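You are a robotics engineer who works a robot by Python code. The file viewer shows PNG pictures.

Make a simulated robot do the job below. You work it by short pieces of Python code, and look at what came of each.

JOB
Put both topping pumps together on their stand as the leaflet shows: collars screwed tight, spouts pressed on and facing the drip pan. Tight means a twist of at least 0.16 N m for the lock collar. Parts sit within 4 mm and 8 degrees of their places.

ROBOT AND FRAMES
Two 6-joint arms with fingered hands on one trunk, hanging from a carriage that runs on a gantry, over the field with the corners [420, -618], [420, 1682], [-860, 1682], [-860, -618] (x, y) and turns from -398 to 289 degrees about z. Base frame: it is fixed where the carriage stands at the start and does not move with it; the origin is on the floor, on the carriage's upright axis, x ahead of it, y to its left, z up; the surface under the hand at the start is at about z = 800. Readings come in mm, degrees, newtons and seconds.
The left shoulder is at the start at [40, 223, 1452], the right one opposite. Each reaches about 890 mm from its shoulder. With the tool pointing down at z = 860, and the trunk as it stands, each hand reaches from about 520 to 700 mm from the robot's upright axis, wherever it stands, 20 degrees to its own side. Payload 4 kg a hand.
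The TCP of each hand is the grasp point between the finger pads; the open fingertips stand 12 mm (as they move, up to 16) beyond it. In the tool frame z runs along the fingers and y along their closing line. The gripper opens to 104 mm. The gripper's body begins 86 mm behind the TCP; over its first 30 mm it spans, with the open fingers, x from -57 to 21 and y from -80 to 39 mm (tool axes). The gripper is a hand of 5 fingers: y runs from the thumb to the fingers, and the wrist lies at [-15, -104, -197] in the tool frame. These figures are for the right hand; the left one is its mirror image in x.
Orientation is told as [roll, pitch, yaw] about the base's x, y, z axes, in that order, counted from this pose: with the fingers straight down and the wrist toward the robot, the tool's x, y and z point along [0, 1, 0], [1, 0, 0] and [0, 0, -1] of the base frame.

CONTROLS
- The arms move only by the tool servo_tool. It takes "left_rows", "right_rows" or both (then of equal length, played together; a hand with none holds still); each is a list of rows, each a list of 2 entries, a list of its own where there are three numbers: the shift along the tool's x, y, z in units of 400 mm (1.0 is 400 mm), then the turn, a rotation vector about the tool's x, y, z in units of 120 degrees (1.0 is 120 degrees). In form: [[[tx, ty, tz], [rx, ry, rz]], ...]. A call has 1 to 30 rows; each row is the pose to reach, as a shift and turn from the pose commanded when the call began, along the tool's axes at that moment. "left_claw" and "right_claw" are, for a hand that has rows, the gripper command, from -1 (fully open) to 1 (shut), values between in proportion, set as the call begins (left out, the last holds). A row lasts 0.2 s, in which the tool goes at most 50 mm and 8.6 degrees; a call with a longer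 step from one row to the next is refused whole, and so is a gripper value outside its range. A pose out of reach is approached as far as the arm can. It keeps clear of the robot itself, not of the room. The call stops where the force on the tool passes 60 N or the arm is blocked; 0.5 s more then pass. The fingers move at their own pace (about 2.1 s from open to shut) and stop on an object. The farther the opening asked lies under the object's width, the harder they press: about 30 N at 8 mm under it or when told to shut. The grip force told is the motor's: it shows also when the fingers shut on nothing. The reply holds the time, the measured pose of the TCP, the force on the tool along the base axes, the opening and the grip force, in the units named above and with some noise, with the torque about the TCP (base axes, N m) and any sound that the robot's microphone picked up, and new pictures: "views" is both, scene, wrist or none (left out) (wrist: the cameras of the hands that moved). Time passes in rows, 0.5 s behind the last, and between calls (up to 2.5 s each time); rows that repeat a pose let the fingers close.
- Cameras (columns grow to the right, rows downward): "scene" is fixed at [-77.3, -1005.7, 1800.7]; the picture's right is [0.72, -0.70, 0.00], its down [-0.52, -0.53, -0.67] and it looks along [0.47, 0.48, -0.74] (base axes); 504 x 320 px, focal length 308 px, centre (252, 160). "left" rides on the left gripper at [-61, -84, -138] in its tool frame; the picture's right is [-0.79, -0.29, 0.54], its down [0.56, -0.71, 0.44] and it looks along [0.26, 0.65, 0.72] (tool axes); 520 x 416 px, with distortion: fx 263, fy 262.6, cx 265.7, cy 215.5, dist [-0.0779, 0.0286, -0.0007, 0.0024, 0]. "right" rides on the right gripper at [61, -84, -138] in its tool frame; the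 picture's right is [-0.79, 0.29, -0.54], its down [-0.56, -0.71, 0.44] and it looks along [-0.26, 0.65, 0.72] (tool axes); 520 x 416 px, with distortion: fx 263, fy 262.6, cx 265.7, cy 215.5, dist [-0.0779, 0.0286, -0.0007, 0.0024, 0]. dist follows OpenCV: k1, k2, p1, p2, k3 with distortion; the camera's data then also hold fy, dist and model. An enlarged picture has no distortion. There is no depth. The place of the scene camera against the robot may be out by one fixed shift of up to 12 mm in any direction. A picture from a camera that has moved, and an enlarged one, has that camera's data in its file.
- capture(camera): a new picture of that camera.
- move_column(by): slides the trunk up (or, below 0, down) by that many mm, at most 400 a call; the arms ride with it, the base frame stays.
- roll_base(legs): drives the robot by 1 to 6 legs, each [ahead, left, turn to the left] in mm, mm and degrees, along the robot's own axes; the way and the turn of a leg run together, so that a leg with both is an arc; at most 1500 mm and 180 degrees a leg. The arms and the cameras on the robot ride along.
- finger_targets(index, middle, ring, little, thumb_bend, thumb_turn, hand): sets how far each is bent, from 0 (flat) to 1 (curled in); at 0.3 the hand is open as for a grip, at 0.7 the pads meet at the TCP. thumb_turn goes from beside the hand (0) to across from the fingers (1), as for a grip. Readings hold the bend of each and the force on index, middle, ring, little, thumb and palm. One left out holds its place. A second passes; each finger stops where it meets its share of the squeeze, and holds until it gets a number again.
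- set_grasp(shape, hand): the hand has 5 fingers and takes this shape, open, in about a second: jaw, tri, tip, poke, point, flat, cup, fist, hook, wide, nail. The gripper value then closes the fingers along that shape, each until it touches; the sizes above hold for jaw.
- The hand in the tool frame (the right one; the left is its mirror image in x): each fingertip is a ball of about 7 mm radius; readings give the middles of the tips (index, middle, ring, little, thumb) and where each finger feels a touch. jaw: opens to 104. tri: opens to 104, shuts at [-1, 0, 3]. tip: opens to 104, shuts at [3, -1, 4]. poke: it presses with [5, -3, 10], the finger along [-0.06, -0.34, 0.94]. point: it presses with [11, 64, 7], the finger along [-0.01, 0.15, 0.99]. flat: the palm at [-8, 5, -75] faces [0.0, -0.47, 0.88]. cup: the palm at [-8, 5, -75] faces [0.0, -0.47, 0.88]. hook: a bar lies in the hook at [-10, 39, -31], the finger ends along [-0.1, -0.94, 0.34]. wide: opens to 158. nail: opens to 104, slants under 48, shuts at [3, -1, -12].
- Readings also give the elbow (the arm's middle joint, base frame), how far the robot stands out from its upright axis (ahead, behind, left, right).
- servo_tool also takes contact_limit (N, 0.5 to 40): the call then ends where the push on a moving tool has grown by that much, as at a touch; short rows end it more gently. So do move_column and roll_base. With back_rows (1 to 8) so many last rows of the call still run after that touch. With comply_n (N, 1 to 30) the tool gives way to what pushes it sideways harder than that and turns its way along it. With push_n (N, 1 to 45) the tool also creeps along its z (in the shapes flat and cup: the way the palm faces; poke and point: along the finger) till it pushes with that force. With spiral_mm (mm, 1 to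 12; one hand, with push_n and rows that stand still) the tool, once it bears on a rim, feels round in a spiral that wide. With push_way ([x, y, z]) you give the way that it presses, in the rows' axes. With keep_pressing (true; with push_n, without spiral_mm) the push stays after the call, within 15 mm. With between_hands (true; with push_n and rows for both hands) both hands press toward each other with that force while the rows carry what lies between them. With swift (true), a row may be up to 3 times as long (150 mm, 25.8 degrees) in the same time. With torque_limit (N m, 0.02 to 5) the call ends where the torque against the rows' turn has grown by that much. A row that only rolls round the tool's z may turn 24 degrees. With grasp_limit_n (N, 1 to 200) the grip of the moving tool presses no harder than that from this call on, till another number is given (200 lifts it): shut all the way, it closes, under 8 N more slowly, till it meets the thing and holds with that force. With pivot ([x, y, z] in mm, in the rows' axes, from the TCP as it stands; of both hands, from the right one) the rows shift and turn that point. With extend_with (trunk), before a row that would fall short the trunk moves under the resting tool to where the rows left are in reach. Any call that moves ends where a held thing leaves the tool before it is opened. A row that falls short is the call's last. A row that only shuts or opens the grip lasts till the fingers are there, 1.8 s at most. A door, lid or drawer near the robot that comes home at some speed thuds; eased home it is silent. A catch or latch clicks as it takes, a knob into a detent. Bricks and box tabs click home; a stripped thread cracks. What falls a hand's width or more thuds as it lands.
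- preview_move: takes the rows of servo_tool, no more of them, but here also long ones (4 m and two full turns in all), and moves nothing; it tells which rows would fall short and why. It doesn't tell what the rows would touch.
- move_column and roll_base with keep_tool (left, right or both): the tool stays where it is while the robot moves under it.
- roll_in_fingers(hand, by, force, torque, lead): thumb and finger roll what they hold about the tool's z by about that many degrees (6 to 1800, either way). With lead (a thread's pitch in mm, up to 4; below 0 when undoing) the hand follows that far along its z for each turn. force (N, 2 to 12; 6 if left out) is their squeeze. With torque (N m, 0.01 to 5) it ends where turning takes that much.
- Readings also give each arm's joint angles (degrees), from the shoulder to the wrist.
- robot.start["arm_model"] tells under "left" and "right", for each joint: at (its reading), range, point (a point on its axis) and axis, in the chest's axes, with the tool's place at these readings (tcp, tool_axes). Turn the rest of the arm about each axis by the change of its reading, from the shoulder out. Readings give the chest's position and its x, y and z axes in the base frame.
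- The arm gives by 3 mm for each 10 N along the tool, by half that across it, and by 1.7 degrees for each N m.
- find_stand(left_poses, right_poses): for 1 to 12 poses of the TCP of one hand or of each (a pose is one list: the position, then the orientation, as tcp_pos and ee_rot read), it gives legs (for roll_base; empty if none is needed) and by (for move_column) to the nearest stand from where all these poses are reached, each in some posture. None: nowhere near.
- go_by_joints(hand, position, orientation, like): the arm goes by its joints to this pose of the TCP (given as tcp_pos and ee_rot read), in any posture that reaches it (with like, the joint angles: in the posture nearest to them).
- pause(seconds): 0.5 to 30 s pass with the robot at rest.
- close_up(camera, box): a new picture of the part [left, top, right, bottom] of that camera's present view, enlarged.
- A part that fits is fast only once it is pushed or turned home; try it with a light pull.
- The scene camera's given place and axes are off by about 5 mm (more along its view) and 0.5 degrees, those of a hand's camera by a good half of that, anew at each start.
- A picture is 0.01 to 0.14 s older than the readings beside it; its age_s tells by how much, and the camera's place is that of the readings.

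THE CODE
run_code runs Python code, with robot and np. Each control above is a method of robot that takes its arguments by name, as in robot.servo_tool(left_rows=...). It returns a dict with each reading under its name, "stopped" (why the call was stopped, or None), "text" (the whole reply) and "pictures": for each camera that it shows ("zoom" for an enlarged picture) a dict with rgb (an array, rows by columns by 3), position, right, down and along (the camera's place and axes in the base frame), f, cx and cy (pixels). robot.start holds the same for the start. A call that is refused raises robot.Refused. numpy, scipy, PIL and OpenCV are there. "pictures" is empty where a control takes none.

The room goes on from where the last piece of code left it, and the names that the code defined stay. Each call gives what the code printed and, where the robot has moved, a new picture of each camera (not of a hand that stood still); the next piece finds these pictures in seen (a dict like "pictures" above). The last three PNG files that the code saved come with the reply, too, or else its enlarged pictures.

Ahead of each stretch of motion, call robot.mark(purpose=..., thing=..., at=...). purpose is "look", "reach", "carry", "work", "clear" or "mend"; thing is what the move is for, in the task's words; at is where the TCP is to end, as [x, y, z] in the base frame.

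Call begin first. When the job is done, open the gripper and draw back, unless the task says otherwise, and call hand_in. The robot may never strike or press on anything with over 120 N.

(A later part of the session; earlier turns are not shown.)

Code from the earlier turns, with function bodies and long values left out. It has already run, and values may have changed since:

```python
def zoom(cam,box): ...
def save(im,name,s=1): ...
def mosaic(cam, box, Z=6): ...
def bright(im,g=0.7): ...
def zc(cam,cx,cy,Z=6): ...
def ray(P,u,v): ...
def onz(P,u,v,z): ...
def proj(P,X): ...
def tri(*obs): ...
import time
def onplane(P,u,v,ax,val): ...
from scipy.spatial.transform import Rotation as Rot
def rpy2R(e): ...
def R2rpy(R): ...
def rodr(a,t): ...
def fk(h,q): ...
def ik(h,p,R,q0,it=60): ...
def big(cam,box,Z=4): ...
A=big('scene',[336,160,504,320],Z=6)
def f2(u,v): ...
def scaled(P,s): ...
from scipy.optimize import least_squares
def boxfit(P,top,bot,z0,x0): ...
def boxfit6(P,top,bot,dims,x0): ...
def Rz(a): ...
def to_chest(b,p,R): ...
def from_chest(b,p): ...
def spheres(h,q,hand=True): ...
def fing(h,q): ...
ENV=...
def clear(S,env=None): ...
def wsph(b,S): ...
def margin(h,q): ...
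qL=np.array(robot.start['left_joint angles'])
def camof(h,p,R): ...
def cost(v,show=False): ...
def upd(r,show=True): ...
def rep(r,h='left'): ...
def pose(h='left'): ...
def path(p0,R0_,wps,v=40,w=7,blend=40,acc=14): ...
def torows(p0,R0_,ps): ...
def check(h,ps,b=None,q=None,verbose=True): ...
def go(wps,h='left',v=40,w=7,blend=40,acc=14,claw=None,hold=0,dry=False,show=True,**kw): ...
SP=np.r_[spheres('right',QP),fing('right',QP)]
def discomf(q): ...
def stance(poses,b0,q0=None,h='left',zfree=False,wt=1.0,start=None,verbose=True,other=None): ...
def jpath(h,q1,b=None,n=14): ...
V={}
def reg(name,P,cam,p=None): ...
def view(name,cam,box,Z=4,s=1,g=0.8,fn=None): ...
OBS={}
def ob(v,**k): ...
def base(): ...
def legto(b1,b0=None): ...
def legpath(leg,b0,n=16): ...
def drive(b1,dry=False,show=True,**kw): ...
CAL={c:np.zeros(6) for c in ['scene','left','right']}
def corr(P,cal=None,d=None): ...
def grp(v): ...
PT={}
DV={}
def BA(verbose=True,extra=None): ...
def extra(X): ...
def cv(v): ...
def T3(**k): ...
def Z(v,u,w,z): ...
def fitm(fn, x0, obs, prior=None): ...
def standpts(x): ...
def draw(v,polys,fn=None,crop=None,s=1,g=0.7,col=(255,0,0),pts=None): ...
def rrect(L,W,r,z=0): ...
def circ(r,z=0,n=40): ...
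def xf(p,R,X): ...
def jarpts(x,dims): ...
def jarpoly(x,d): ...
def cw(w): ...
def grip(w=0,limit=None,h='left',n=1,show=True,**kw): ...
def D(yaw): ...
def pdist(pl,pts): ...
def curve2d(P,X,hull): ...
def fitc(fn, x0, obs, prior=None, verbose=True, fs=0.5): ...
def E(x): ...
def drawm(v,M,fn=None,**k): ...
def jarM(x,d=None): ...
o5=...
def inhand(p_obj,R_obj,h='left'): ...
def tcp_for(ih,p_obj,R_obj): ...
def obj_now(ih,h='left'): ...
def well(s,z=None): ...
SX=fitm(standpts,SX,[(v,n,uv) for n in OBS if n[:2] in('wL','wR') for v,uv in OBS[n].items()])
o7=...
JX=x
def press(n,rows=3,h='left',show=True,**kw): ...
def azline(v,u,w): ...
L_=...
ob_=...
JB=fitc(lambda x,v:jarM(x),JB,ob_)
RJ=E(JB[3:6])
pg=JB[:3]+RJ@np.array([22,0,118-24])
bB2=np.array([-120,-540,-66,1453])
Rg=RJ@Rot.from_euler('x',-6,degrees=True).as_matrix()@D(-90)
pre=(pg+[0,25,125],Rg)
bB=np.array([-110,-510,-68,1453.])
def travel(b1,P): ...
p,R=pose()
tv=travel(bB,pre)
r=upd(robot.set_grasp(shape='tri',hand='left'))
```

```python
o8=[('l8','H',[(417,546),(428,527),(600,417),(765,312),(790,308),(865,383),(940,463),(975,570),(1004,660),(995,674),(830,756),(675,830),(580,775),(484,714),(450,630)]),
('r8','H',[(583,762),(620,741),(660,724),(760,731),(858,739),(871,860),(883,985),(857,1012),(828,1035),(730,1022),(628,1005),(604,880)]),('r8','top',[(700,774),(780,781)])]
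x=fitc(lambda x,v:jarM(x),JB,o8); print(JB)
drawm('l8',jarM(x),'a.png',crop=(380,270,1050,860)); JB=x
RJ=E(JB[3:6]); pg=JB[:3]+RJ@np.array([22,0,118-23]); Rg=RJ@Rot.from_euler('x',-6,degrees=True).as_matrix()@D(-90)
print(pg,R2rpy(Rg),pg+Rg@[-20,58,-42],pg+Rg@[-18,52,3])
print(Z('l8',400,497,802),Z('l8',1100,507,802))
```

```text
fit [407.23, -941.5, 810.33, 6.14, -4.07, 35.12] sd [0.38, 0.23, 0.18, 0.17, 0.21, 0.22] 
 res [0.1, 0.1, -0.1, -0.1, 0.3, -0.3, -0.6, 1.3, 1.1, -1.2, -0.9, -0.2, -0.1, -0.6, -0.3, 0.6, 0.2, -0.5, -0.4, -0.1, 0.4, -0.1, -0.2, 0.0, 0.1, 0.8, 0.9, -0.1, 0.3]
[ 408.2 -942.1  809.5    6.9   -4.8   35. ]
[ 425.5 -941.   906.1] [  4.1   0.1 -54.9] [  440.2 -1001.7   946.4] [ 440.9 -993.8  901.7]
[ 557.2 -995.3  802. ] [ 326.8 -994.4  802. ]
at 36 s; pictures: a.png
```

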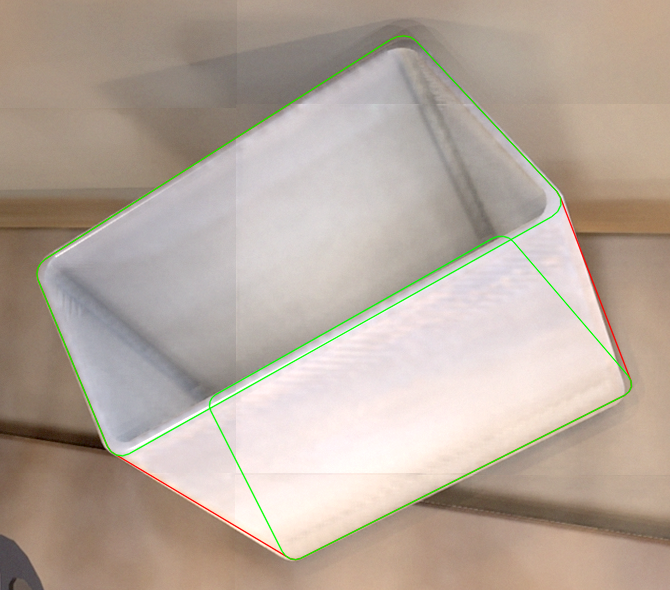

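```python
go([(pg+[0,0,70],Rg),(pg+[0,0,40],Rg)],v=25,claw=cw(78),blend=15)
r=go([(pg,Rg)],v=10,acc=6,contact_limit=3)
print(r['left_fingertips'])
view('l9','left',[150,130,430,380],3,g=0.6)
view('r9','right',[150,130,260,260],6,g=0.7)
drawm('l9',jarM(JB),'a.png');drawm('r9',jarM(JB),'b.png'); None
```

```text
t 37.4 stop: None
  left [425.1, -939.5, 946.2] [4.2, 0.4, -54.9] F [0.2, -0.2, -0.3] T [0.04, 0.0, 0.01] w 78.3 g 0.0 ff [0.0, 0.1, 0.0, 0.1, 0.0, 0.0]
  | left joints allow a turn about the tool's z of: [90.0, -90.0]
t 39.6 stop: None
  left [427.8, -941.8, 905.3] [4.0, 0.1, -55.0] F [-0.6, 0.0, -0.1] T [-0.02, -0.05, 0.02] w 78.3 g 0.0 ff [0.0, 0.0, 0.0, 0.0, 0.0, 0.0]
  | left joints allow a turn about the tool's z of: [70.0, -70.0]
[[-9.9, 46.5, 3.8], [9.9, 45.4, 4.2], [26.1, -7.2, -54.4], [41.9, -10.6, -61.6], [-0.1, -47.2, 2.5]]
at 40 s; pictures: scene, left, r9.png, a.png, b.png
```

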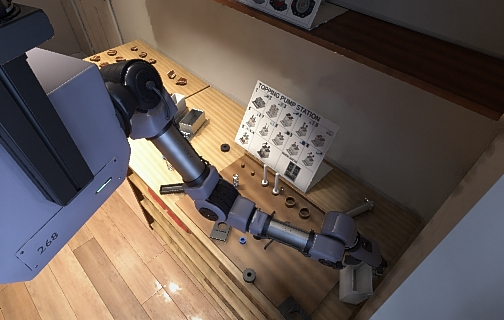

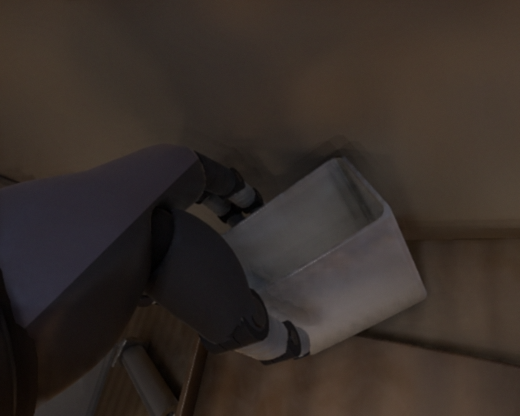

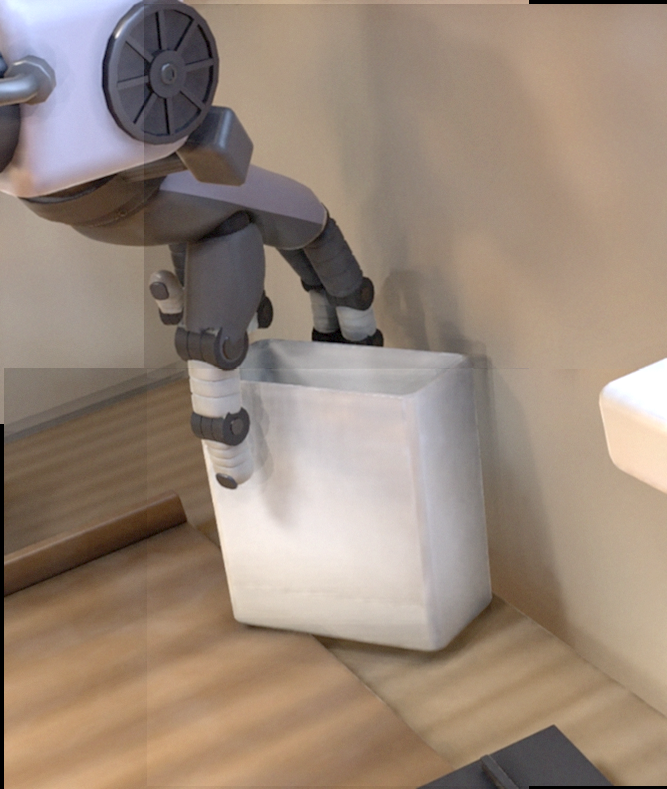

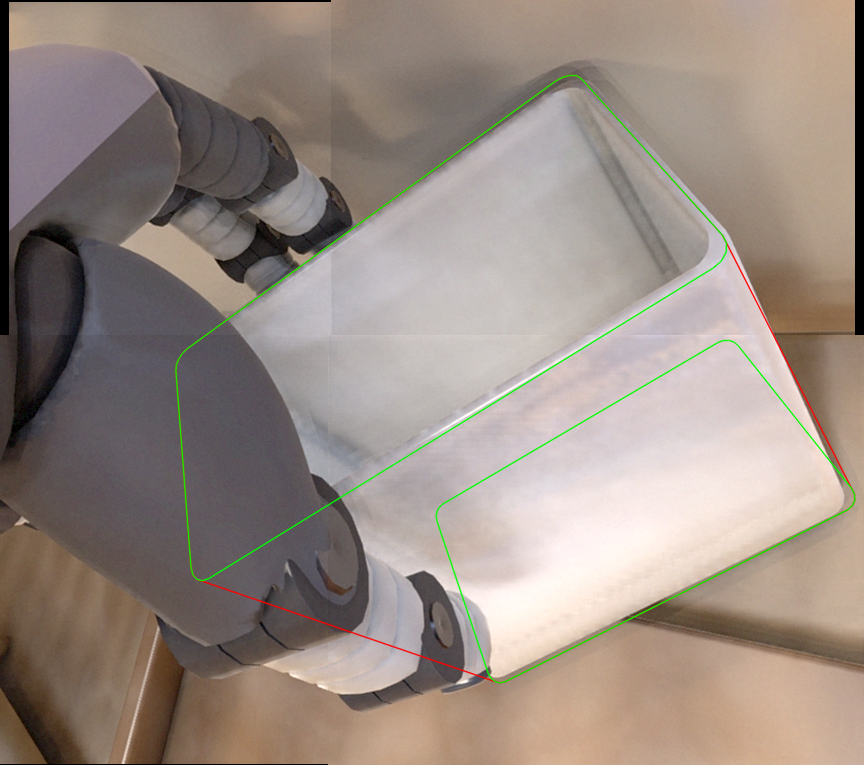

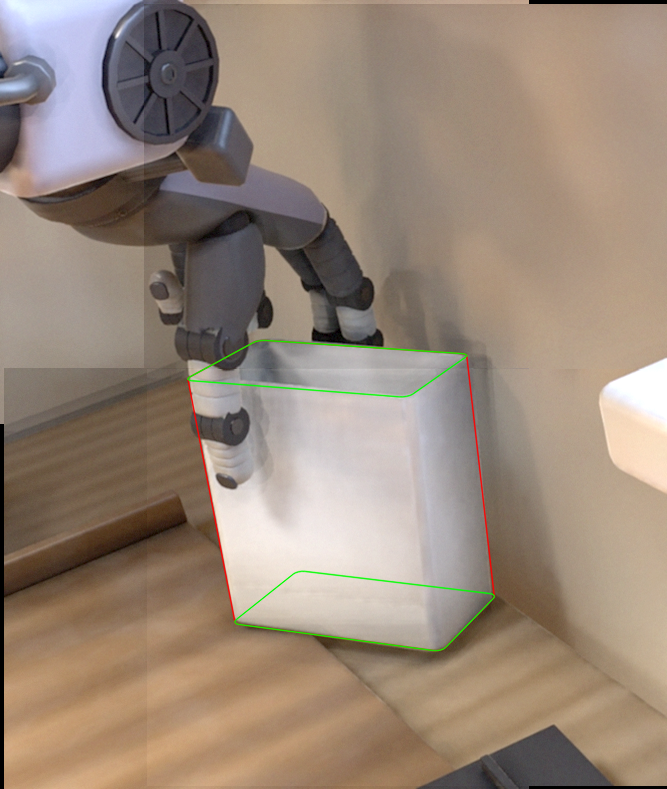

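```python
r=grip(0,20,n=8)
if r['left_gripper_width']>40 and r['left_gripper_force']>10:
    robot.mark(purpose='carry',thing='second jar',at=[543,32,908])
    p,R=pose()
    go([(p+[0,8,30],R),(p+[-25,60,165],R)],v=35,blend=20)
    view('l10','left',[150,130,450,380],3,g=0.6)
    view('r10','right',[90,70,230,230],6,g=0.7)
```

```text
t 42.1 stop: None
  left [427.2, -942.0, 907.1] [4.0, 0.1, -55.0] F [-0.7, 0.0, -0.3] T [0.06, 0.02, 0.03] w 49.3 g 20.4 ff [9.6, 10.3, 0.1, 0.0, 20.0, 0.0]
  | left_touch: [[-8.5, 28.0, 4.1], [9.1, 27.7, 2.7], -, -, [0.0, -29.9, 3.7]]
  | left joints allow a turn about the tool's z of: [70.0, -70.0]
t 44.1 stop: None
  left [400.2, -881.9, 1071.5] [4.1, -0.1, -54.9] F [0.5, 0.1, -1.4] T [0.03, 0.0, 0.0] w 48.6 g 19.9 ff [9.3, 10.2, 0.0, 0.0, 19.3, 0.0]
  | left_touch: [[-8.3, 28.0, 4.1], [9.3, 27.8, 3.0], -, -, [0.1, -30.3, 4.5]]
  | left joints allow a turn about the tool's z of: [100.0, -100.0]
at 44 s; pictures: scene, left, l10.png, r10.png
```

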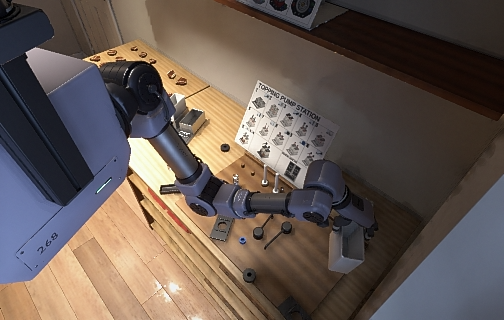

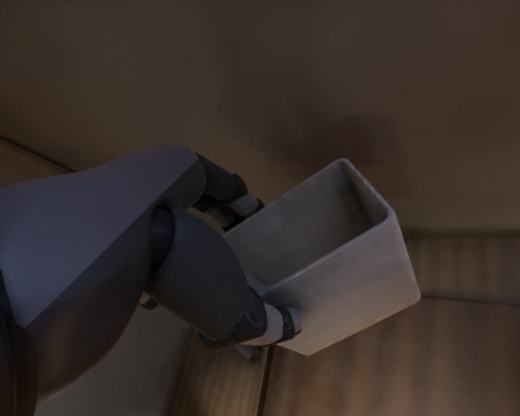

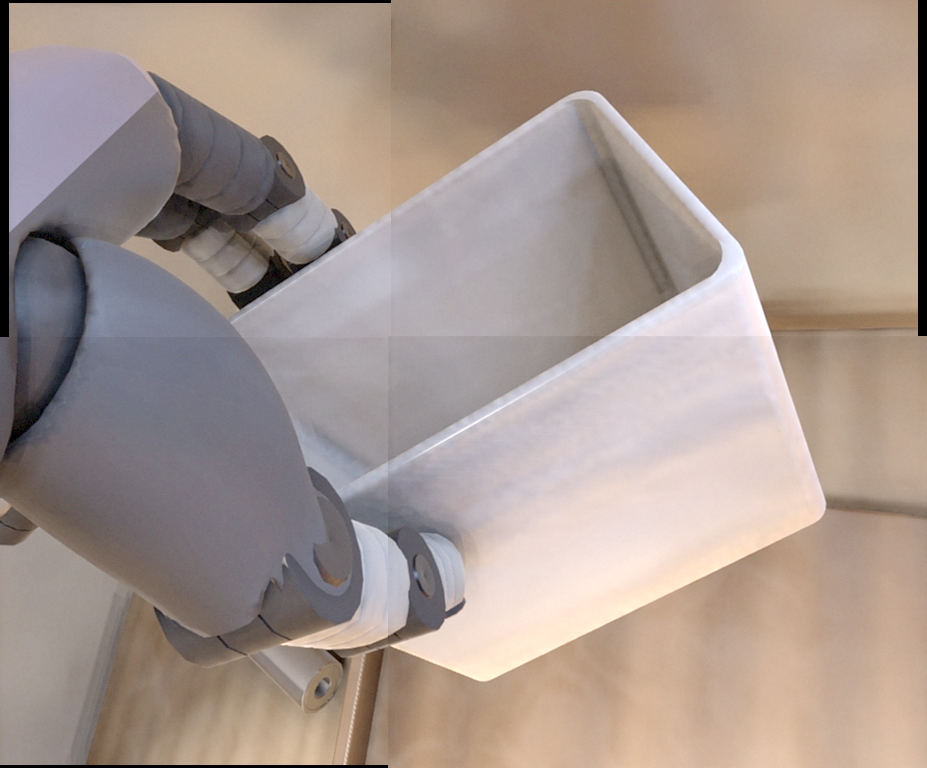

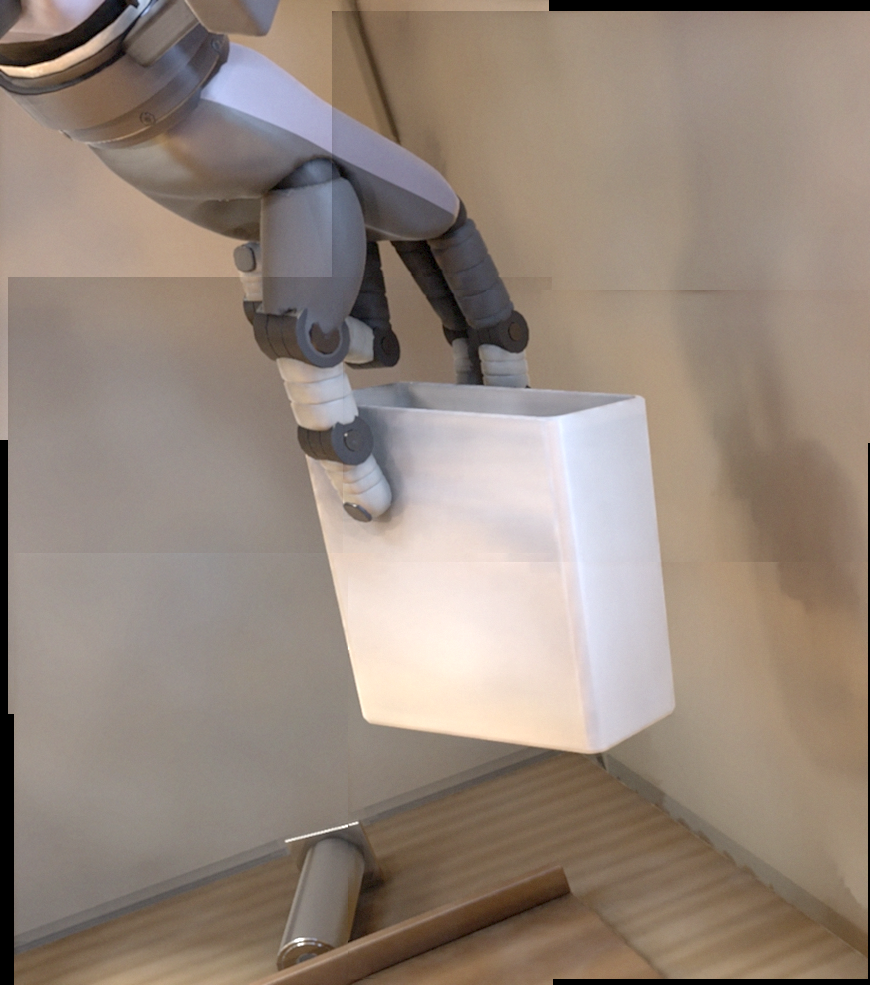

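```python
o10=[('l10','H',[(240,313),(400,205),(565,95),(590,91),(660,163),(738,243),(780,368),(825,508),(815,522),(650,602),(487,681),(440,663),(400,648)]),
('r10','H',[(400,382),(520,389),(643,396),(659,550),(675,708),(640,731),(600,753),(480,737),(368,722),(345,630),(310,470)]),('r10','top',[(450,413),(540,418),(600,410)])]
p,R=pose()
x=fitc(lambda x,v:jarM(x),np.r_[JB[:3]+p-pg,JB[3:]],o10); IH=inhand(x[:3],E(x[3:6])); print(IH[0])
tg=tcp_for(IH,well(-1,880),Rz(SX[2])); print(tg[0],R2rpy(tg[1]))
bS=np.array([-80,-270,-18,1453.])
check('left',[tg,tcp_for(IH,well(-1,812),Rz(SX[2]))],b=bS,q=qL)
drive(bS,dry=True)
```

```text
fit [386.18, -878.59, 973.58, 6.04, -7.64, 35.21] sd [0.27, 0.19, 0.13, 0.21, 0.16, 0.3] 
 res [2.0, 1.5, 1.3, 1.4, 0.9, -0.3, 0.4, 0.9, -0.6, -0.5, -0.3, 0.4, -0.2, -0.4, -0.4, -1.1, -0.4, -0.0, -0.2, -0.1, 0.7, 0.4, 1.6, 0.5, -0.1, -0.6, 0.3]
[-16.5 -10.9  97. ]
[544.2  30.1 976.4] [ -3.5  -6.2 -67.7]
check left n 2 ikerr 0.1 margin 38 dq 69 clear (90.0, 'bracket', 12) q [ 27.7  34.5   0.   45.4  74.8 -74.  -83.1]
leg [-148.7  202.5   49.9] {'left': (58.0, 'leaf4', 20), 'right': (104.0, 'side', 23)} ymin -512 tcp max x 563 end [ 530.6 -119.2 1071.5]
at 44 s; pictures: none, as the robot has not moved
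```

```python
def tostand(X): return (np.atleast_2d(X)-np.array([SX[0],SX[1],0]))@Rz(SX[2])
pf,Rf=tcp_for(IH,well(-1,813),Rz(SX[2]))
print(tostand(xf(pf,Rf,[[0,-44,3],[0,-54,-20],[0,-66,-45]])))
robot.mark(purpose='carry',thing='second jar',at=[float(a) for a in pf])
drive(bS)
go([(tg[0]+[0,-8,75],tg[1]),tg],v=36,w=7.5)
view('l11','left',[180,130,500,400],4)
view('r11','right',[70,140,200,290],6,1.3)
view('s11','scene',[150,70,234,150],6,2,1.0)
```

```text
[[ 22.4  -3.2 901.7]
 [ 23.8   9.2 923.4]
 [ 25.4  23.8 947. ]]
leg [-148.7  202.5   49.9] {'left': (58.0, 'leaf4', 20), 'right': (104.0, 'side', 23)} ymin -512 tcp max x 563 end [ 530.6 -119.2 1071.5]
t 47.0 stop: None
  left [528.8, -118.8, 1071.1] [4.0, 0.0, -4.9] F [-0.4, -0.6, -1.8] T [0.05, 0.03, 0.02] w 48.6 g 19.7 ff [9.3, 9.9, 0.1, 0.0, 19.0, 0.0]
  | left_touch: [[-8.1, 27.7, 3.8], [10.0, 27.3, 3.6], -, -, [0.0, -30.0, 4.7]]
t 50.1 stop: None
  left [543.6, 30.0, 976.5] [-3.3, -6.1, -67.8] F [-0.9, 0.9, -1.9] T [-0.03, -0.05, 0.01] w 47.5 g 20.5 ff [9.2, 9.9, 0.0, 0.1, 19.0, 0.0]
  | left_touch: [[-7.5, 28.2, 4.1], [10.5, 28.3, 2.5], -, -, [-1.5, -30.1, 4.1]]
  | left joints allow a turn about the tool's z of: [30.0, -210.0]
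at 50 s; pictures: scene, right, left, l11.png, r11.png, s11.png
```

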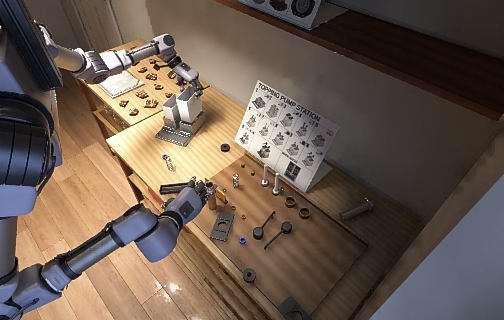

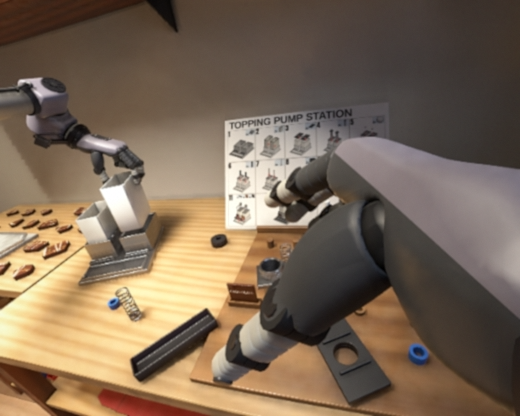

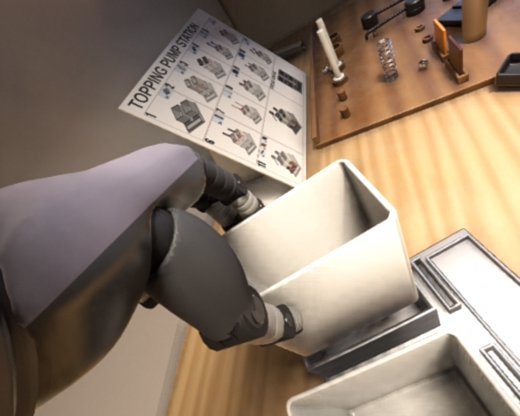

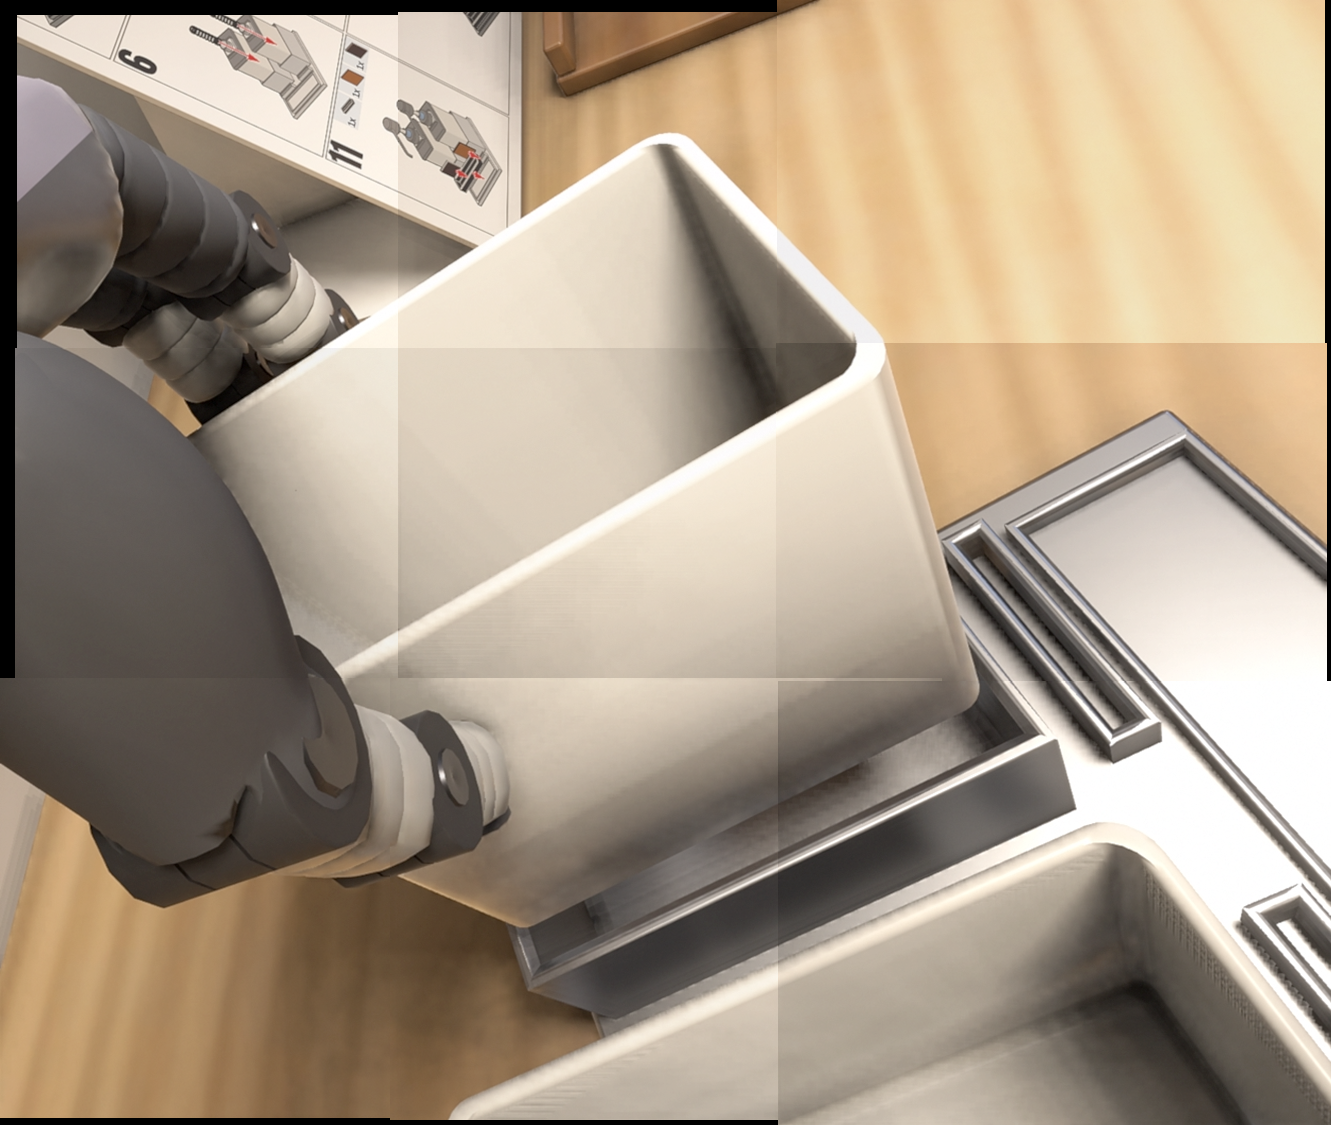

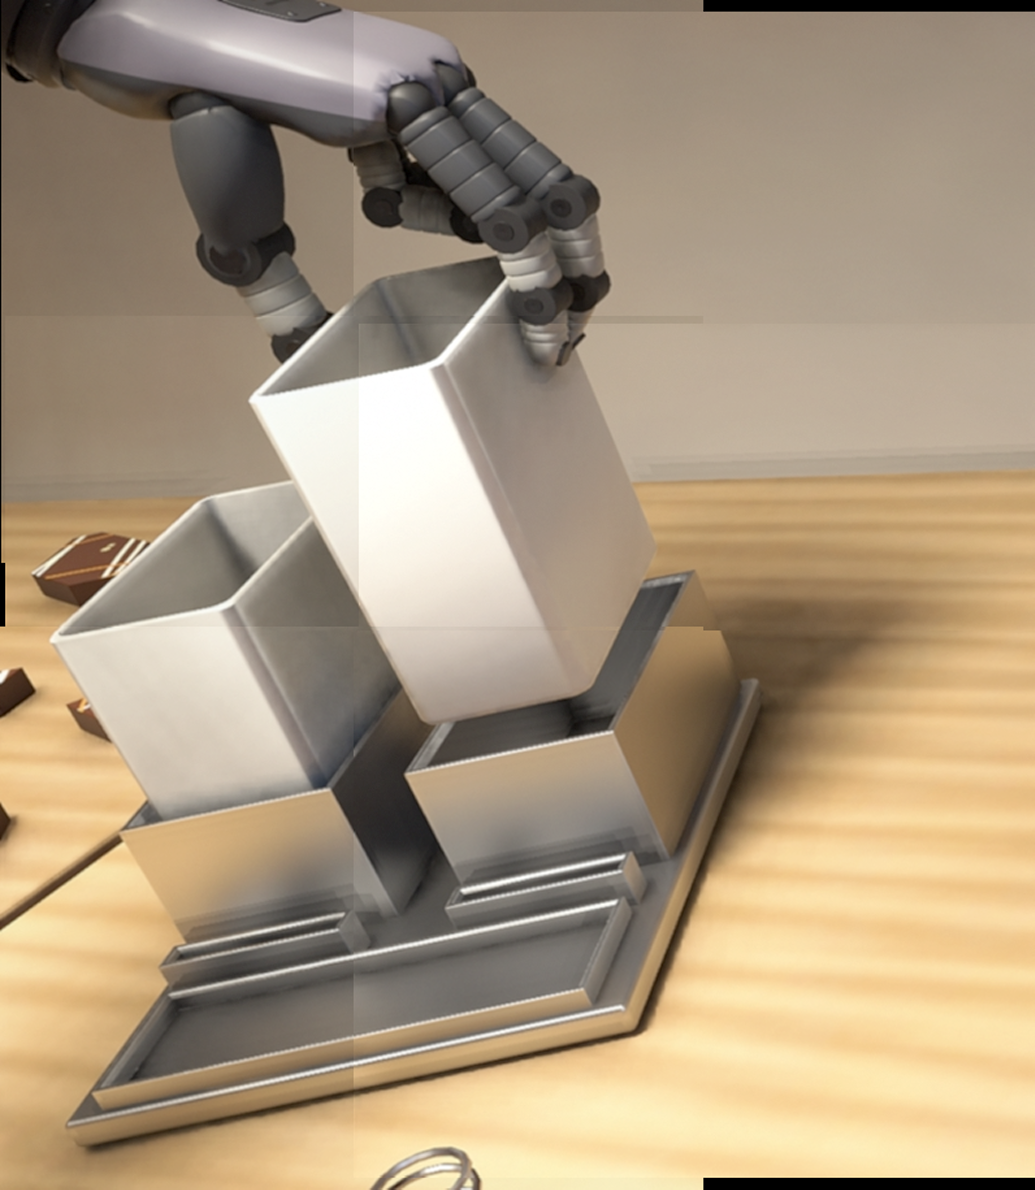

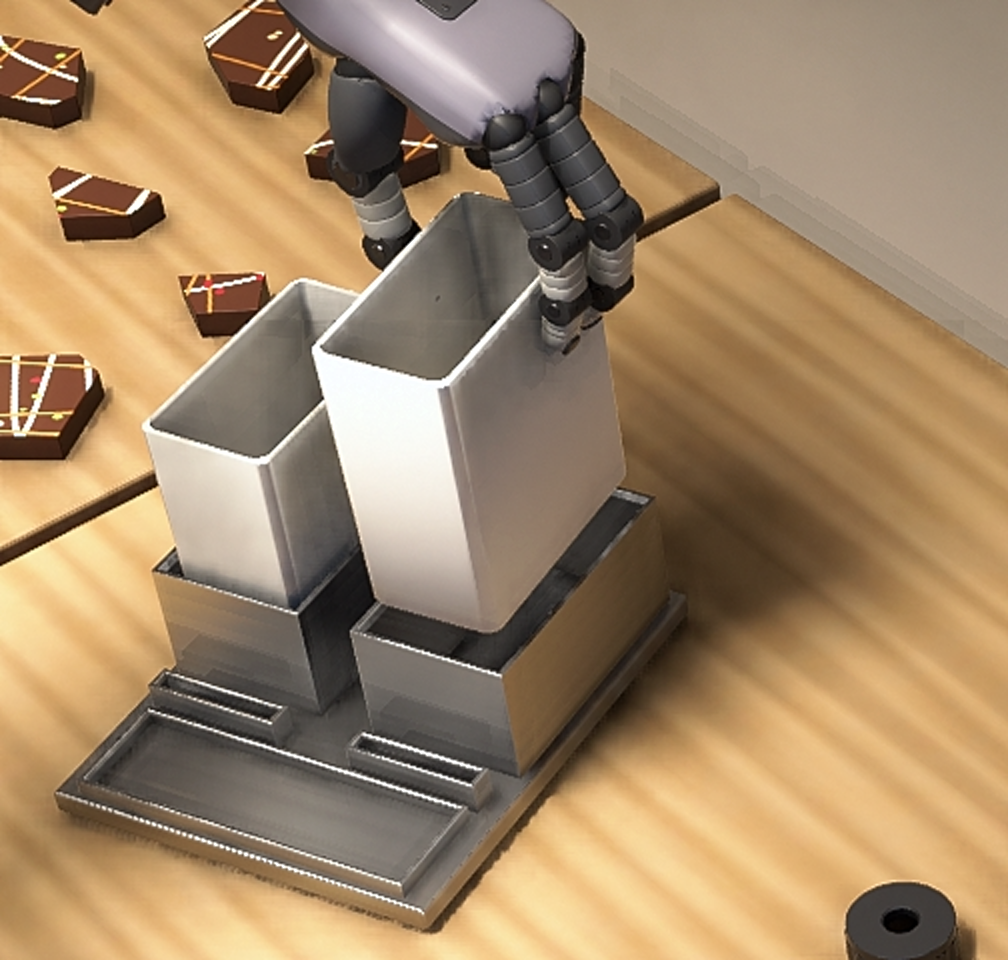

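```python
ob('l11',wRfl=(1057,738),wRbl=(528,990),pFR=(1168,410),leafl=(506,114),lf4=(337,24))
ob('r11',wLfl=(120,832),wLfr=(331,789),wRfl=(404,773),wRfr=(613,731),wRbr=(695,570),pFL=(66,1126),pFR=(631,1010))
ob('s11',wLfl=(153,570),wLfr=(299,612),wRfl=(350,632),wRfr=(503,674),wRbr=(656,497))
for v in ['l11','r11','s11']:
    print(v,[(n,np.round(proj(cv(v),standpts(SX)[n])-OBS[n][v],1).tolist()) for n in standpts(SX) if v in OBS[n]])
o11=[('l11','H',[(200,428),(400,297),(645,139),(670,133),(780,236),(878,338),(886,360),(932,520),(979,688),(970,707),(750,818),(530,927),(470,906),(410,881)]),
('r11','H',[(250,400),(320,333),(382,278),(480,260),(335,560),(422,718),(440,724),(585,694),(620,625),(656,548),(620,460)]),('r11','top',[(330,385),(420,368)]),
('s11','H',[(312,347),(400,255),(460,194),(342,470),(374,597),(430,616),(492,633),(560,557),(626,476),(615,390)]),('s11','top',[(370,368),(430,384)])]
x=fitc(lambda x,v:jarM(x),list(well(-1,880))+[0,0,22.4],o11); IH=inhand(x[:3],E(x[3:6])); print(IH[0],'well',well(-1))
oj=[('l11','top',[(452,1112),(470,1096),(700,994),(900,906),(1080,827),(1120,824),(1200,912),(1320,1066)]),('r11','top',[(50,638),(130,568),(205,497),(280,484)]),('s11','top',[(142,426),(220,352),(298,279),(345,290)]),('s11','H',[(162,495),(180,565)]),('r11','H',[(100,720),(155,812)])]
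J1=fitc(lambda x,v:jarM(x),list(well(1,813))+[0,0,22.4],oj,prior=lambda x:x[3:5]/1.0); print(well(1),jarM(J1)['top'][:-1].mean(0))
p,R=pose()
for a,b_ in [((232,262),(350,180)),((290,345),(378,247))]:
    X=T3(r11=a,s11=b_); print(X,R.T@(X[0]-p))
```

```text
l11 [('wRfl', [-9.0, -9.1]), ('wRbl', [-3.5, -11.0])]
r11 [('wLfl', [1.0, -1.7]), ('wLfr', [-0.1, -1.2]), ('wRfl', [2.8, -0.6]), ('wRfr', [0.2, -0.4]), ('wRbr', [-0.8, -1.4])]
s11 [('wLfl', [0.3, 1.0]), ('wLfr', [-0.7, 2.9]), ('wRfl', [2.0, -0.9]), ('wRfr', [-1.0, 2.6]), ('wRbr', [-0.4, 0.5])]
fit [523.76, 22.36, 878.23, -0.75, -1.48, 23.64] sd [0.17, 0.18, 0.1, 0.18, 0.11, 0.17] 
 res [-0.0, -0.1, 0.3, 0.2, -0.5, -0.6, -0.7, -0.4, -0.2, -1.2, -1.0, -0.5, 0.1, -0.2, 0.2, 1.1, -0.3, 0.5, 0.4, 1.1, -0.2, -1.2, 0.2, -0.0, -0.2, -0.8, -0.1, -0.7, 0.4, 0.2, 0.4, 0.3, 1.1, 0.7, 0.1, -0.3, -1.0, -1.0, -0.7]
[-15.6 -10.9  98.7] well [523.2  22.2 864.4]
fit [489.6, 107.38, 812.67, -0.14, -0.06, 21.91] sd [0.26, 0.44, 0.17, 0.22, 0.17, 0.15] 
 res [-0.5, 0.0, 0.1, 0.0, -0.0, -0.1, 0.1, 0.0, 0.4, -1.0, 0.5, -0.3, 0.7, -0.2, 0.2, 0.2, 0.1, -0.2, 0.3, 0.2, -0.1, -0.1]
[488.2 107.2 864.4] [489.4 107.6 930.7]
(array([ 515.9,   72.2, 1020.8]), [0.1, 0.1]) [-12.5 -44.6 -48.7]
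(array([521. ,  70.9, 989.7]), [0.3, 0.3]) [ -6.5 -44.7 -17.7]
at 50 s; pictures: none, as the robot has not moved
```

```python
from scipy.sparse import lil_matrix
FS={c:0.0 for c in CAL}
def corr(P,cal=None,d=None,fs=None):
    c=(cal or CAL)[P['cam']].copy()
    if d is not None: c=c+d
    if '_M' not in P:
        M=np.array([P['right'],P['down'],P['along']],float).T; U,_,Vt=np.linalg.svd(M); P['_M']=U@Vt
    M=P['_M']; Q=dict(P); Q['position']=np.array(P['position'])+M@c[:3]
    M=M@Rot.from_rotvec(np.radians(c[3:])).as_matrix()
    Q['right'],Q['down'],Q['along']=M.T
    Q['f']=P['f']*(1+0.01*(fs or FS)[P['cam']])
    return Q
OBJ={}  # name -> dict(x,fn,obs,prior)
OBJ['j5']=dict(x=np.array([439.8,-766.5,968.3,-1,0.6,83.8]),obs=o5)
OBJ['j7']=dict(x=JX[:6].copy(),obs=o7); OBJ['j8']=dict(x=JB.copy(),obs=o8+ob_); OBJ['j10']=dict(x=np.array([386.2,-878.6,973.6,6,-7.6,35.2]),obs=o10); OBJ['j11']=dict(x=x.copy(),obs=o11); OBJ['j1']=dict(x=J1.copy(),obs=oj,prior=lambda x:x[3:5]/0.3)
for k in OBJ: OBJ[k]['fn']=lambda x,sh:jarM(x,sh[:4])
SH=np.array([108,56,118,4.])
def BA2(verbose=True,fsd=0.3):
    global SH
    names=[n for n in OBS if len({grp(v) for v in OBS[n]})>=2]
    vs=sorted({v for n in names for v in OBS[n]}|{o[0] for k in OBJ for o in OBJ[k]['obs']})
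    G={v:grp(v) for v in vs}; gs=sorted(set(G.values())-{'scene'})
    X0=np.array([PT[n] if n in PT else tri(*[(corr(V[v]),*uv) for v,uv in OBS[n].items()])[0] for n in names])
    idx={v:[(i,OBS[n][v]) for i,n in enumerate(names) if v in OBS[n]] for v in vs}
    ks=list(OBJ); o1=21+6*len(gs); o2=o1+3*len(names); offs=np.cumsum([o2]+[len(OBJ[k]['x']) for k in ks])
    def un(x):
        return dict(scene=x[:6],left=x[6:12],right=x[12:18]),dict(zip(['scene','left','right'],x[18:21])),{g:x[21+6*i:27+6*i] for i,g in enumerate(gs)},x[o1:o2].reshape(-1,3),{k:x[offs[i]:offs[i+1]] for i,k in enumerate(ks)},x[offs[-1]:]
    cache={}
    def res(x,det=False):
        cal,fs,dv,X,ox,sh=un(x); out=[];Dd={}; C={};key={}
        for v in vs:
            cam=V[v]['cam']; d=dv.get(G[v]); key[v]=(cal[cam].tobytes(),fs[cam],None if d is None else d.tobytes())
            if cache.get(v,(0,))[0]!=key[v]: cache[v]=(key[v],corr(V[v],cal,d,fs))
            Q=C[v]=cache[v][1]
            if not idx[v]: continue
            ii=[i for i,_ in idx[v]]
            e=np.atleast_2d(proj(Q,X[ii]))-np.array([uv for _,uv in idx[v]])
            sg=np.hypot(1.3,0.3*Q['f']/np.linalg.norm(X0[ii]-V[v]['position'],axis=1))
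            out.append((e/sg[:,None]).ravel())
            if det:
                for i,ee,s_ in zip(ii,e,sg): Dd[(names[i],v)]=(ee,s_)
        for k in ks:
            kk=(ox[k].tobytes(),sh.tobytes(),tuple(key[o[0]] for o in OBJ[k]['obs']))
            if cache.get(('o',k),(0,))[0]!=kk:
                M=OBJ[k]['fn'](ox[k],sh); rr=[]
                for v,n,pts in OBJ[k]['obs']:
                    Xm=np.atleast_2d(M[n]); sg=np.hypot(1.5,0.3*C[v]['f']/np.linalg.norm(Xm.mean(0)-C[v]['position']))*1.5
                    rr.append(((proj(C[v],Xm[0])-np.array(pts)).ravel() if n[0]=='P' else pdist(curve2d(C[v],Xm,n[0]=='H'),np.array(pts,float)))/sg)
                if OBJ[k].get('prior'): rr.append(np.atleast_1d(OBJ[k]['prior'](ox[k])))
                cache[('o',k)]=(kk,np.concatenate(rr))
            out.append(cache[('o',k)][1])
            if det: print(k,'rms %.2f'%np.sqrt(np.mean(out[-1]**2)),end='; ')
        if det: return Dd
        out+=[cal['scene']/[9,9,9,.5,.5,.5],cal['left']/[3,3,3,.3,.3,.3],cal['right']/[3,3,3,.3,.3,.3],x[18:21]/fsd]+[dv[g]/[.3,.3,.3,.06,.06,.06] for g in gs]
        out.append(extra(dict(zip(names,X))))
        return np.concatenate(out)
    x0=np.r_[CAL['scene'],CAL['left'],CAL['right'],[FS[c] for c in ['scene','left','right']],np.concatenate([DV.get(g,np.zeros(6)) for g in gs]),X0.ravel(),np.concatenate([OBJ[k]['x'] for k in ks]),SH]
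    r=least_squares(res,x0,loss='soft_l1',x_scale='jac',max_nfev=12)
    cal,fs,dv,X,ox,sh=un(r.x); CAL.update({k:v.copy() for k,v in cal.items()}); FS.update(fs); DV.update(dv); PT.update(dict(zip(names,X))); SH=sh
    for k in ks: OBJ[k]['x']=ox[k]
    sd=np.sqrt(np.diag(np.linalg.pinv(r.jac.T@r.jac)))
    if verbose:
        for i,k in enumerate(['scene','left','right']): print(k,np.round(cal[k],2).tolist(),'sd',np.round(sd[6*i:6*i+6],2).tolist(),'fs %.2f %.2f'%(fs[k],sd[18+i]))
        Dd=res(r.x,True); print('\nSH',sh,'outl',{k:np.round(e,0).tolist() for k,(e,s_) in Dd.items() if np.hypot(*e)>2.5*s_}); print('max dv',np.abs(np.array(list(dv.values()))).max(0).round(2).tolist())
    return names
t=time.time(); names=BA2(); print(time.time()-t)
SX=fitm(standpts,SX,[(v,n,uv) for n in OBS if n[:2] in('wL','wR') for v,uv in OBS[n].items()])
print(OBJ['j11']['x'],well(-1),OBJ['j1']['x'],well(1))
```

```text
scene [-3.83, -3.64, 9.54, 0.7, 0.11, -0.02] sd [1.79, 1.95, 2.78, 0.09, 0.08, 0.06] fs 0.05 0.24
left [1.26, -0.07, -0.36, 0.03, -0.15, 0.07] sd [0.71, 0.79, 1.01, 0.08, 0.08, 0.07] fs -0.01 0.20
right [-0.72, 1.71, 3.37, 0.14, -0.31, -0.1] sd [0.82, 1.05, 1.14, 0.08, 0.09, 0.05] fs -0.05 0.21
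j5 rms 0.39; j7 rms 0.64; j8 rms 0.52; j10 rms 0.48; j11 rms 0.47; j1 rms 0.50; 
SH [108.   56.5 117.6   4.7] outl {('lf6', 'Rr'): [-5.0, -0.0], ('sp2', 'S1'): [-1.0, 3.0], ('lf4', 'l11'): [8.0, 6.0], ('p2', 'l7b'): [1.0, -4.0], ('g1', 'r1'): [4.0, 0.0], ('wLbl', 'r2'): [-5.0, 1.0], ('railtop', 'r2'): [-2.0, 3.0], ('ball2', 'r3'): [3.0, 1.0], ('lAb', 'r3'): [-2.0, -6.0], ('lAd', 'r3'): [1.0, 5.0]}
max dv [0.14, 0.39, 0.81, 0.06, 0.14, 0.11]
19.188281059265137
fit [505.72, 65.0, 22.44, 119.62, 67.44, 91.78, 864.82] res mm [-0.2, 0.4, -0.5, -0.6, 0.1, -0.1, -0.5, -0.9, 0.1, 0.1, 0.4, -0.1, -0.1, 0.4, 1.0, 0.1, -0.0, 0.3, 0.2, -0.1, -0.0, 0.3, -0.5, 0.2, 0.1, 0.2, -0.5, 0.4, 1.4, -0.7, -0.4, -0.6, -0.3, 0.6, 0.1, -0.2, 0.0, -0.5, -0.3, -0.4, -0.3, 1.0, -0.1, 0.0, -0.3, 1.0, -1.1, -0.2, -0.6, -0.9, -0.2, -1.3, -4.0, 0.6, 0.2, 0.0, 0.2, -0.2, 1.1, -0.4, 0.6, 0.1, 1.1, -0.9, 0.1, 1.8, -0.0, -0.2, 0.2, 0.3, -0.2, 0.5, 0.2, 0.8, 0.4, 0.1, 0.5, -1.1, 0.1, 0.5, -0.2, 0.3, 0.6, -0.9, -0.1, 0.4, -0.2, 0.1, 0.4, 0.1, 0.6, -0.5, -0.9, -0.2, 0.8, 0.3, 0.6, -0.5, 0.2, -0.7, -0.2, -0.5, -0.2, 0.1, -0.1, -0.0, -0.0, -0.3, -0.3, -0.0, -0.0, -0.3, -0.4, -0.6, -0.5, -0.0, 0.1, -1.1, -0.1, 0.2, 0.2, 0.3, -0.1, 0.2, -0.4, -0.0, -0.1, 0.2, -0.6, -0.5, -1.1, 0.5, 0.2, 0.0, -0.4, 0.8, -0.1, 0.4, 0.1, 0.4, -0.3, 0.3, -0.4, 0.8, -0.0, 0.3, -0.4, 0.8]
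[523.8  21.8 879.5  -0.7  -1.5  23.5] [523.2  22.6 864.8] [489.4 106.7 814.    0.1   0.   21.9] [488.2 107.4 864.8]
at 50 s; pictures: none, as the robot has not moved
```

```python
JD=[108,56,118,4.5]
x=OBJ['j11']['x']; IH=inhand(x[:3],E(x[3:6]))
t1=tcp_for(IH,well(-1,872),Rz(SX[2])); t2=tcp_for(IH,well(-1,808),Rz(SX[2]))
r=go([t1,t2],v=8,w=2,blend=3,acc=4,contact_limit=4)
print(obj_now(IH)[0])
```

```text
t 53.7 stop: stopped in row 11 (left hand): the force on the tool changed by as much as was asked; the commanded pose now lies on the row's line, as far along as the tool got
  left [546.0, 30.5, 909.9] [-4.9, -5.4, -68.5] F [0.3, 0.4, -1.5] T [0.0, -0.02, -0.02] w 46.8 g 20.2 ff [8.2, 10.5, 0.0, 0.0, 18.8, 0.0]
  | left_touch: [[-7.2, 27.5, 3.8], [9.6, 27.9, 2.8], -, -, [-1.2, -30.2, 2.8]]
  | left joints allow a turn about the tool's z of: [0.0, -180.0]
  | stopped in row 11 (left hand): the force on the tool changed by as much as was asked; the commanded pose now lies on the row's line, as far along as the tool got
[523.1  22.7 813.5]
at 54 s; pictures: scene, left
```

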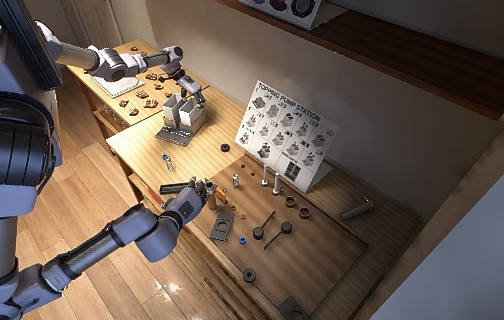

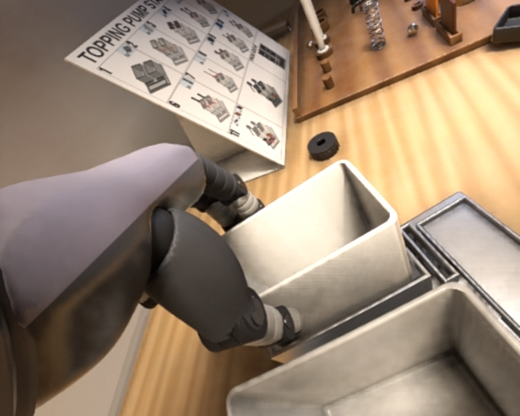

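```python
robot.mark(purpose='clear',thing='second jar',at=[546,30,990])
r=grip(65,n=3)
LD=[110,58,4.5]
def lidM(x,d=None):
    d=LD if d is None else d; R=E(x[3:6]); t=xf(x[:3],R,rrect(d[0],d[1],0.5,0)); b=xf(x[:3],R,rrect(d[0],d[1],0.5,-d[2]))
    return dict(H=np.r_[t,b],top=t,hole=xf(x[:3],R,circ(HR,0)))
HR=17.5
oL=[('D2','top',[(283,856),(370,876),(461,897),(407,1052),(260,1187),(163,1166),(222,1012)]),('r3','top',[(197,838),(110,892),(25,946),(68,1018),(250,898),(207,1026)])]
x=fitc(lambda x,v:lidM(np.r_[x[:3],0,0,x[3]],[x[4],x[5],4.5]),[256,-507,826,31,110,58],oL); LA=np.r_[x[:3],0,0,x[3]]
drawm('D2',lidM(LA),'a.png',crop=(100,800,520,1270),s=2)
for a,b_ in [((67,592),(1107,781)),((184,640),(1237,758))]: print(T3(D2=a,r2=b_))
zf=936
print([Z('D2',*uv,zf) for uv in [(67,592),(184,640),(258,544)]])
```

```text
t 55.5 stop: None
  left [546.0, 30.4, 909.9] [-4.9, -5.4, -68.5] F [0.1, -0.3, 0.2] T [0.01, -0.02, -0.04] w 65.6 g 0.1 ff [0.0, 0.1, 0.0, 0.0, 0.1, 0.0]
  | left joints allow a turn about the tool's z of: [0.0, -180.0]
fit [258.98, -504.11, 824.21, 31.33, 115.8, 57.18] sd [0.99, 0.75, 1.06, 0.2, 1.56, 0.29] 
 res [0.2, -4.7, 0.5, 0.5, -1.0, 0.0, 0.3, -0.0, 0.3, 0.6, -0.3, -0.4, 1.5]
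(array([ 261.2, -399.7,  937. ]), [1.5, 1.5])
(array([ 275.4, -436.8,  933.1]), [0.4, 0.4])
[array([ 260.9, -400.8,  936. ]), array([ 274.4, -438.2,  936. ]), array([ 312.4, -426. ,  936. ])]
at 55 s; pictures: scene, left, a.png
```

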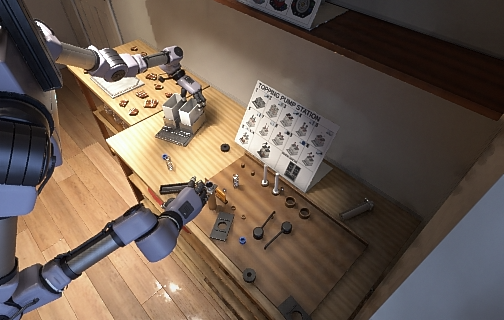

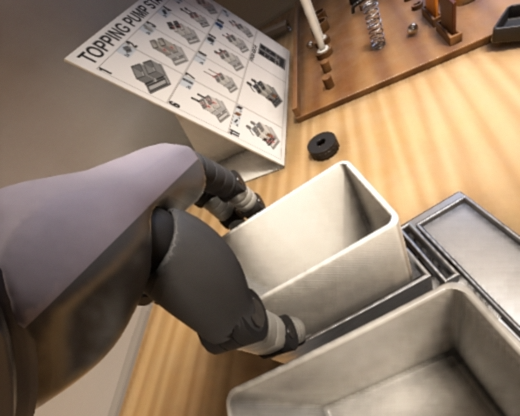

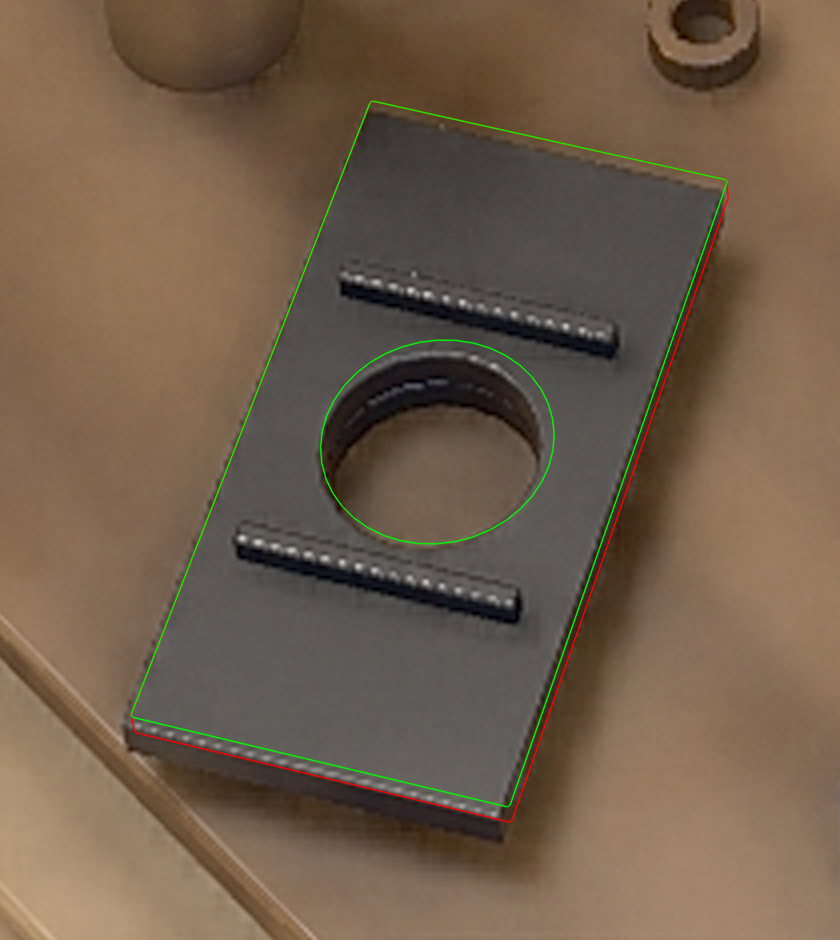

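```python
ENV['barA']=([255,-440,800],[315,-385,950]); ENV['jars']=([425,-25,800],[585,155,935])
pg=np.array([235.7,-519.2,827]); Rg=D(-58.6); pre=(pg+[-15,-10,160],Rg)
bL=stance([pre,(pg,Rg)],base(),start=[-230,-420,-45,1453],q0=qL)
bL=np.array([-240,-380,-52,1453.]); check('left',[pre,(pg,Rg)],b=bL,q=qL); print(to_chest(bL,*pre)[0])
p,R=pose()
tv=travel(bL,pre); print(tv[0],R2rpy(tv[1]))
go([(p+[0,0,90],R),tv],v=42,w=8,blend=35,dry=True); None
```

```text
q [-13.    4.8   0.  126.1  25.1 -81.6 -31.4] e 0.1 (114.0, 'barA', 18) chest [ 374.1  222.  -464.6] [  0.    0.  -37.2]
   q [-10.5   5.4   0.   95.3  30.9 -56.4 -45.6] e 0.0 (6.0, 'barA', 14) chest [ 384.4  236.8 -624.6] [  0.    0.  -37.2]
base [-208.6 -599.2  -21.4 1451.6] other (30.0, 'side', 13) cost 218
check left n 2 ikerr 0.0 margin 22 dq 37 clear (6.0, 'barA', 14) q [-11.4   4.8   0.   92.   10.4 -43.8  -9.2]
[ 401.2  271.2 -466. ]
[ 381.6 -135.3  987. ] [  0.    0.  -24.5]
check left n 11 ikerr 0.2 margin 21 dq 15 clear (27.0, 'jars', 18) q [-12.4   3.6   0.  122.6   6.6 -73.2  -4.5]
every row is in reach
left fingertips at the last pose, as now bent (base frame): [[414.0, -160.0, 983.0], [421.0, -143.0, 983.0], [386.0, -109.0, 1043.0], [390.0, -93.0, 1049.0], [344.0, -119.0, 984.0]]
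at 55 s; pictures: scene
```

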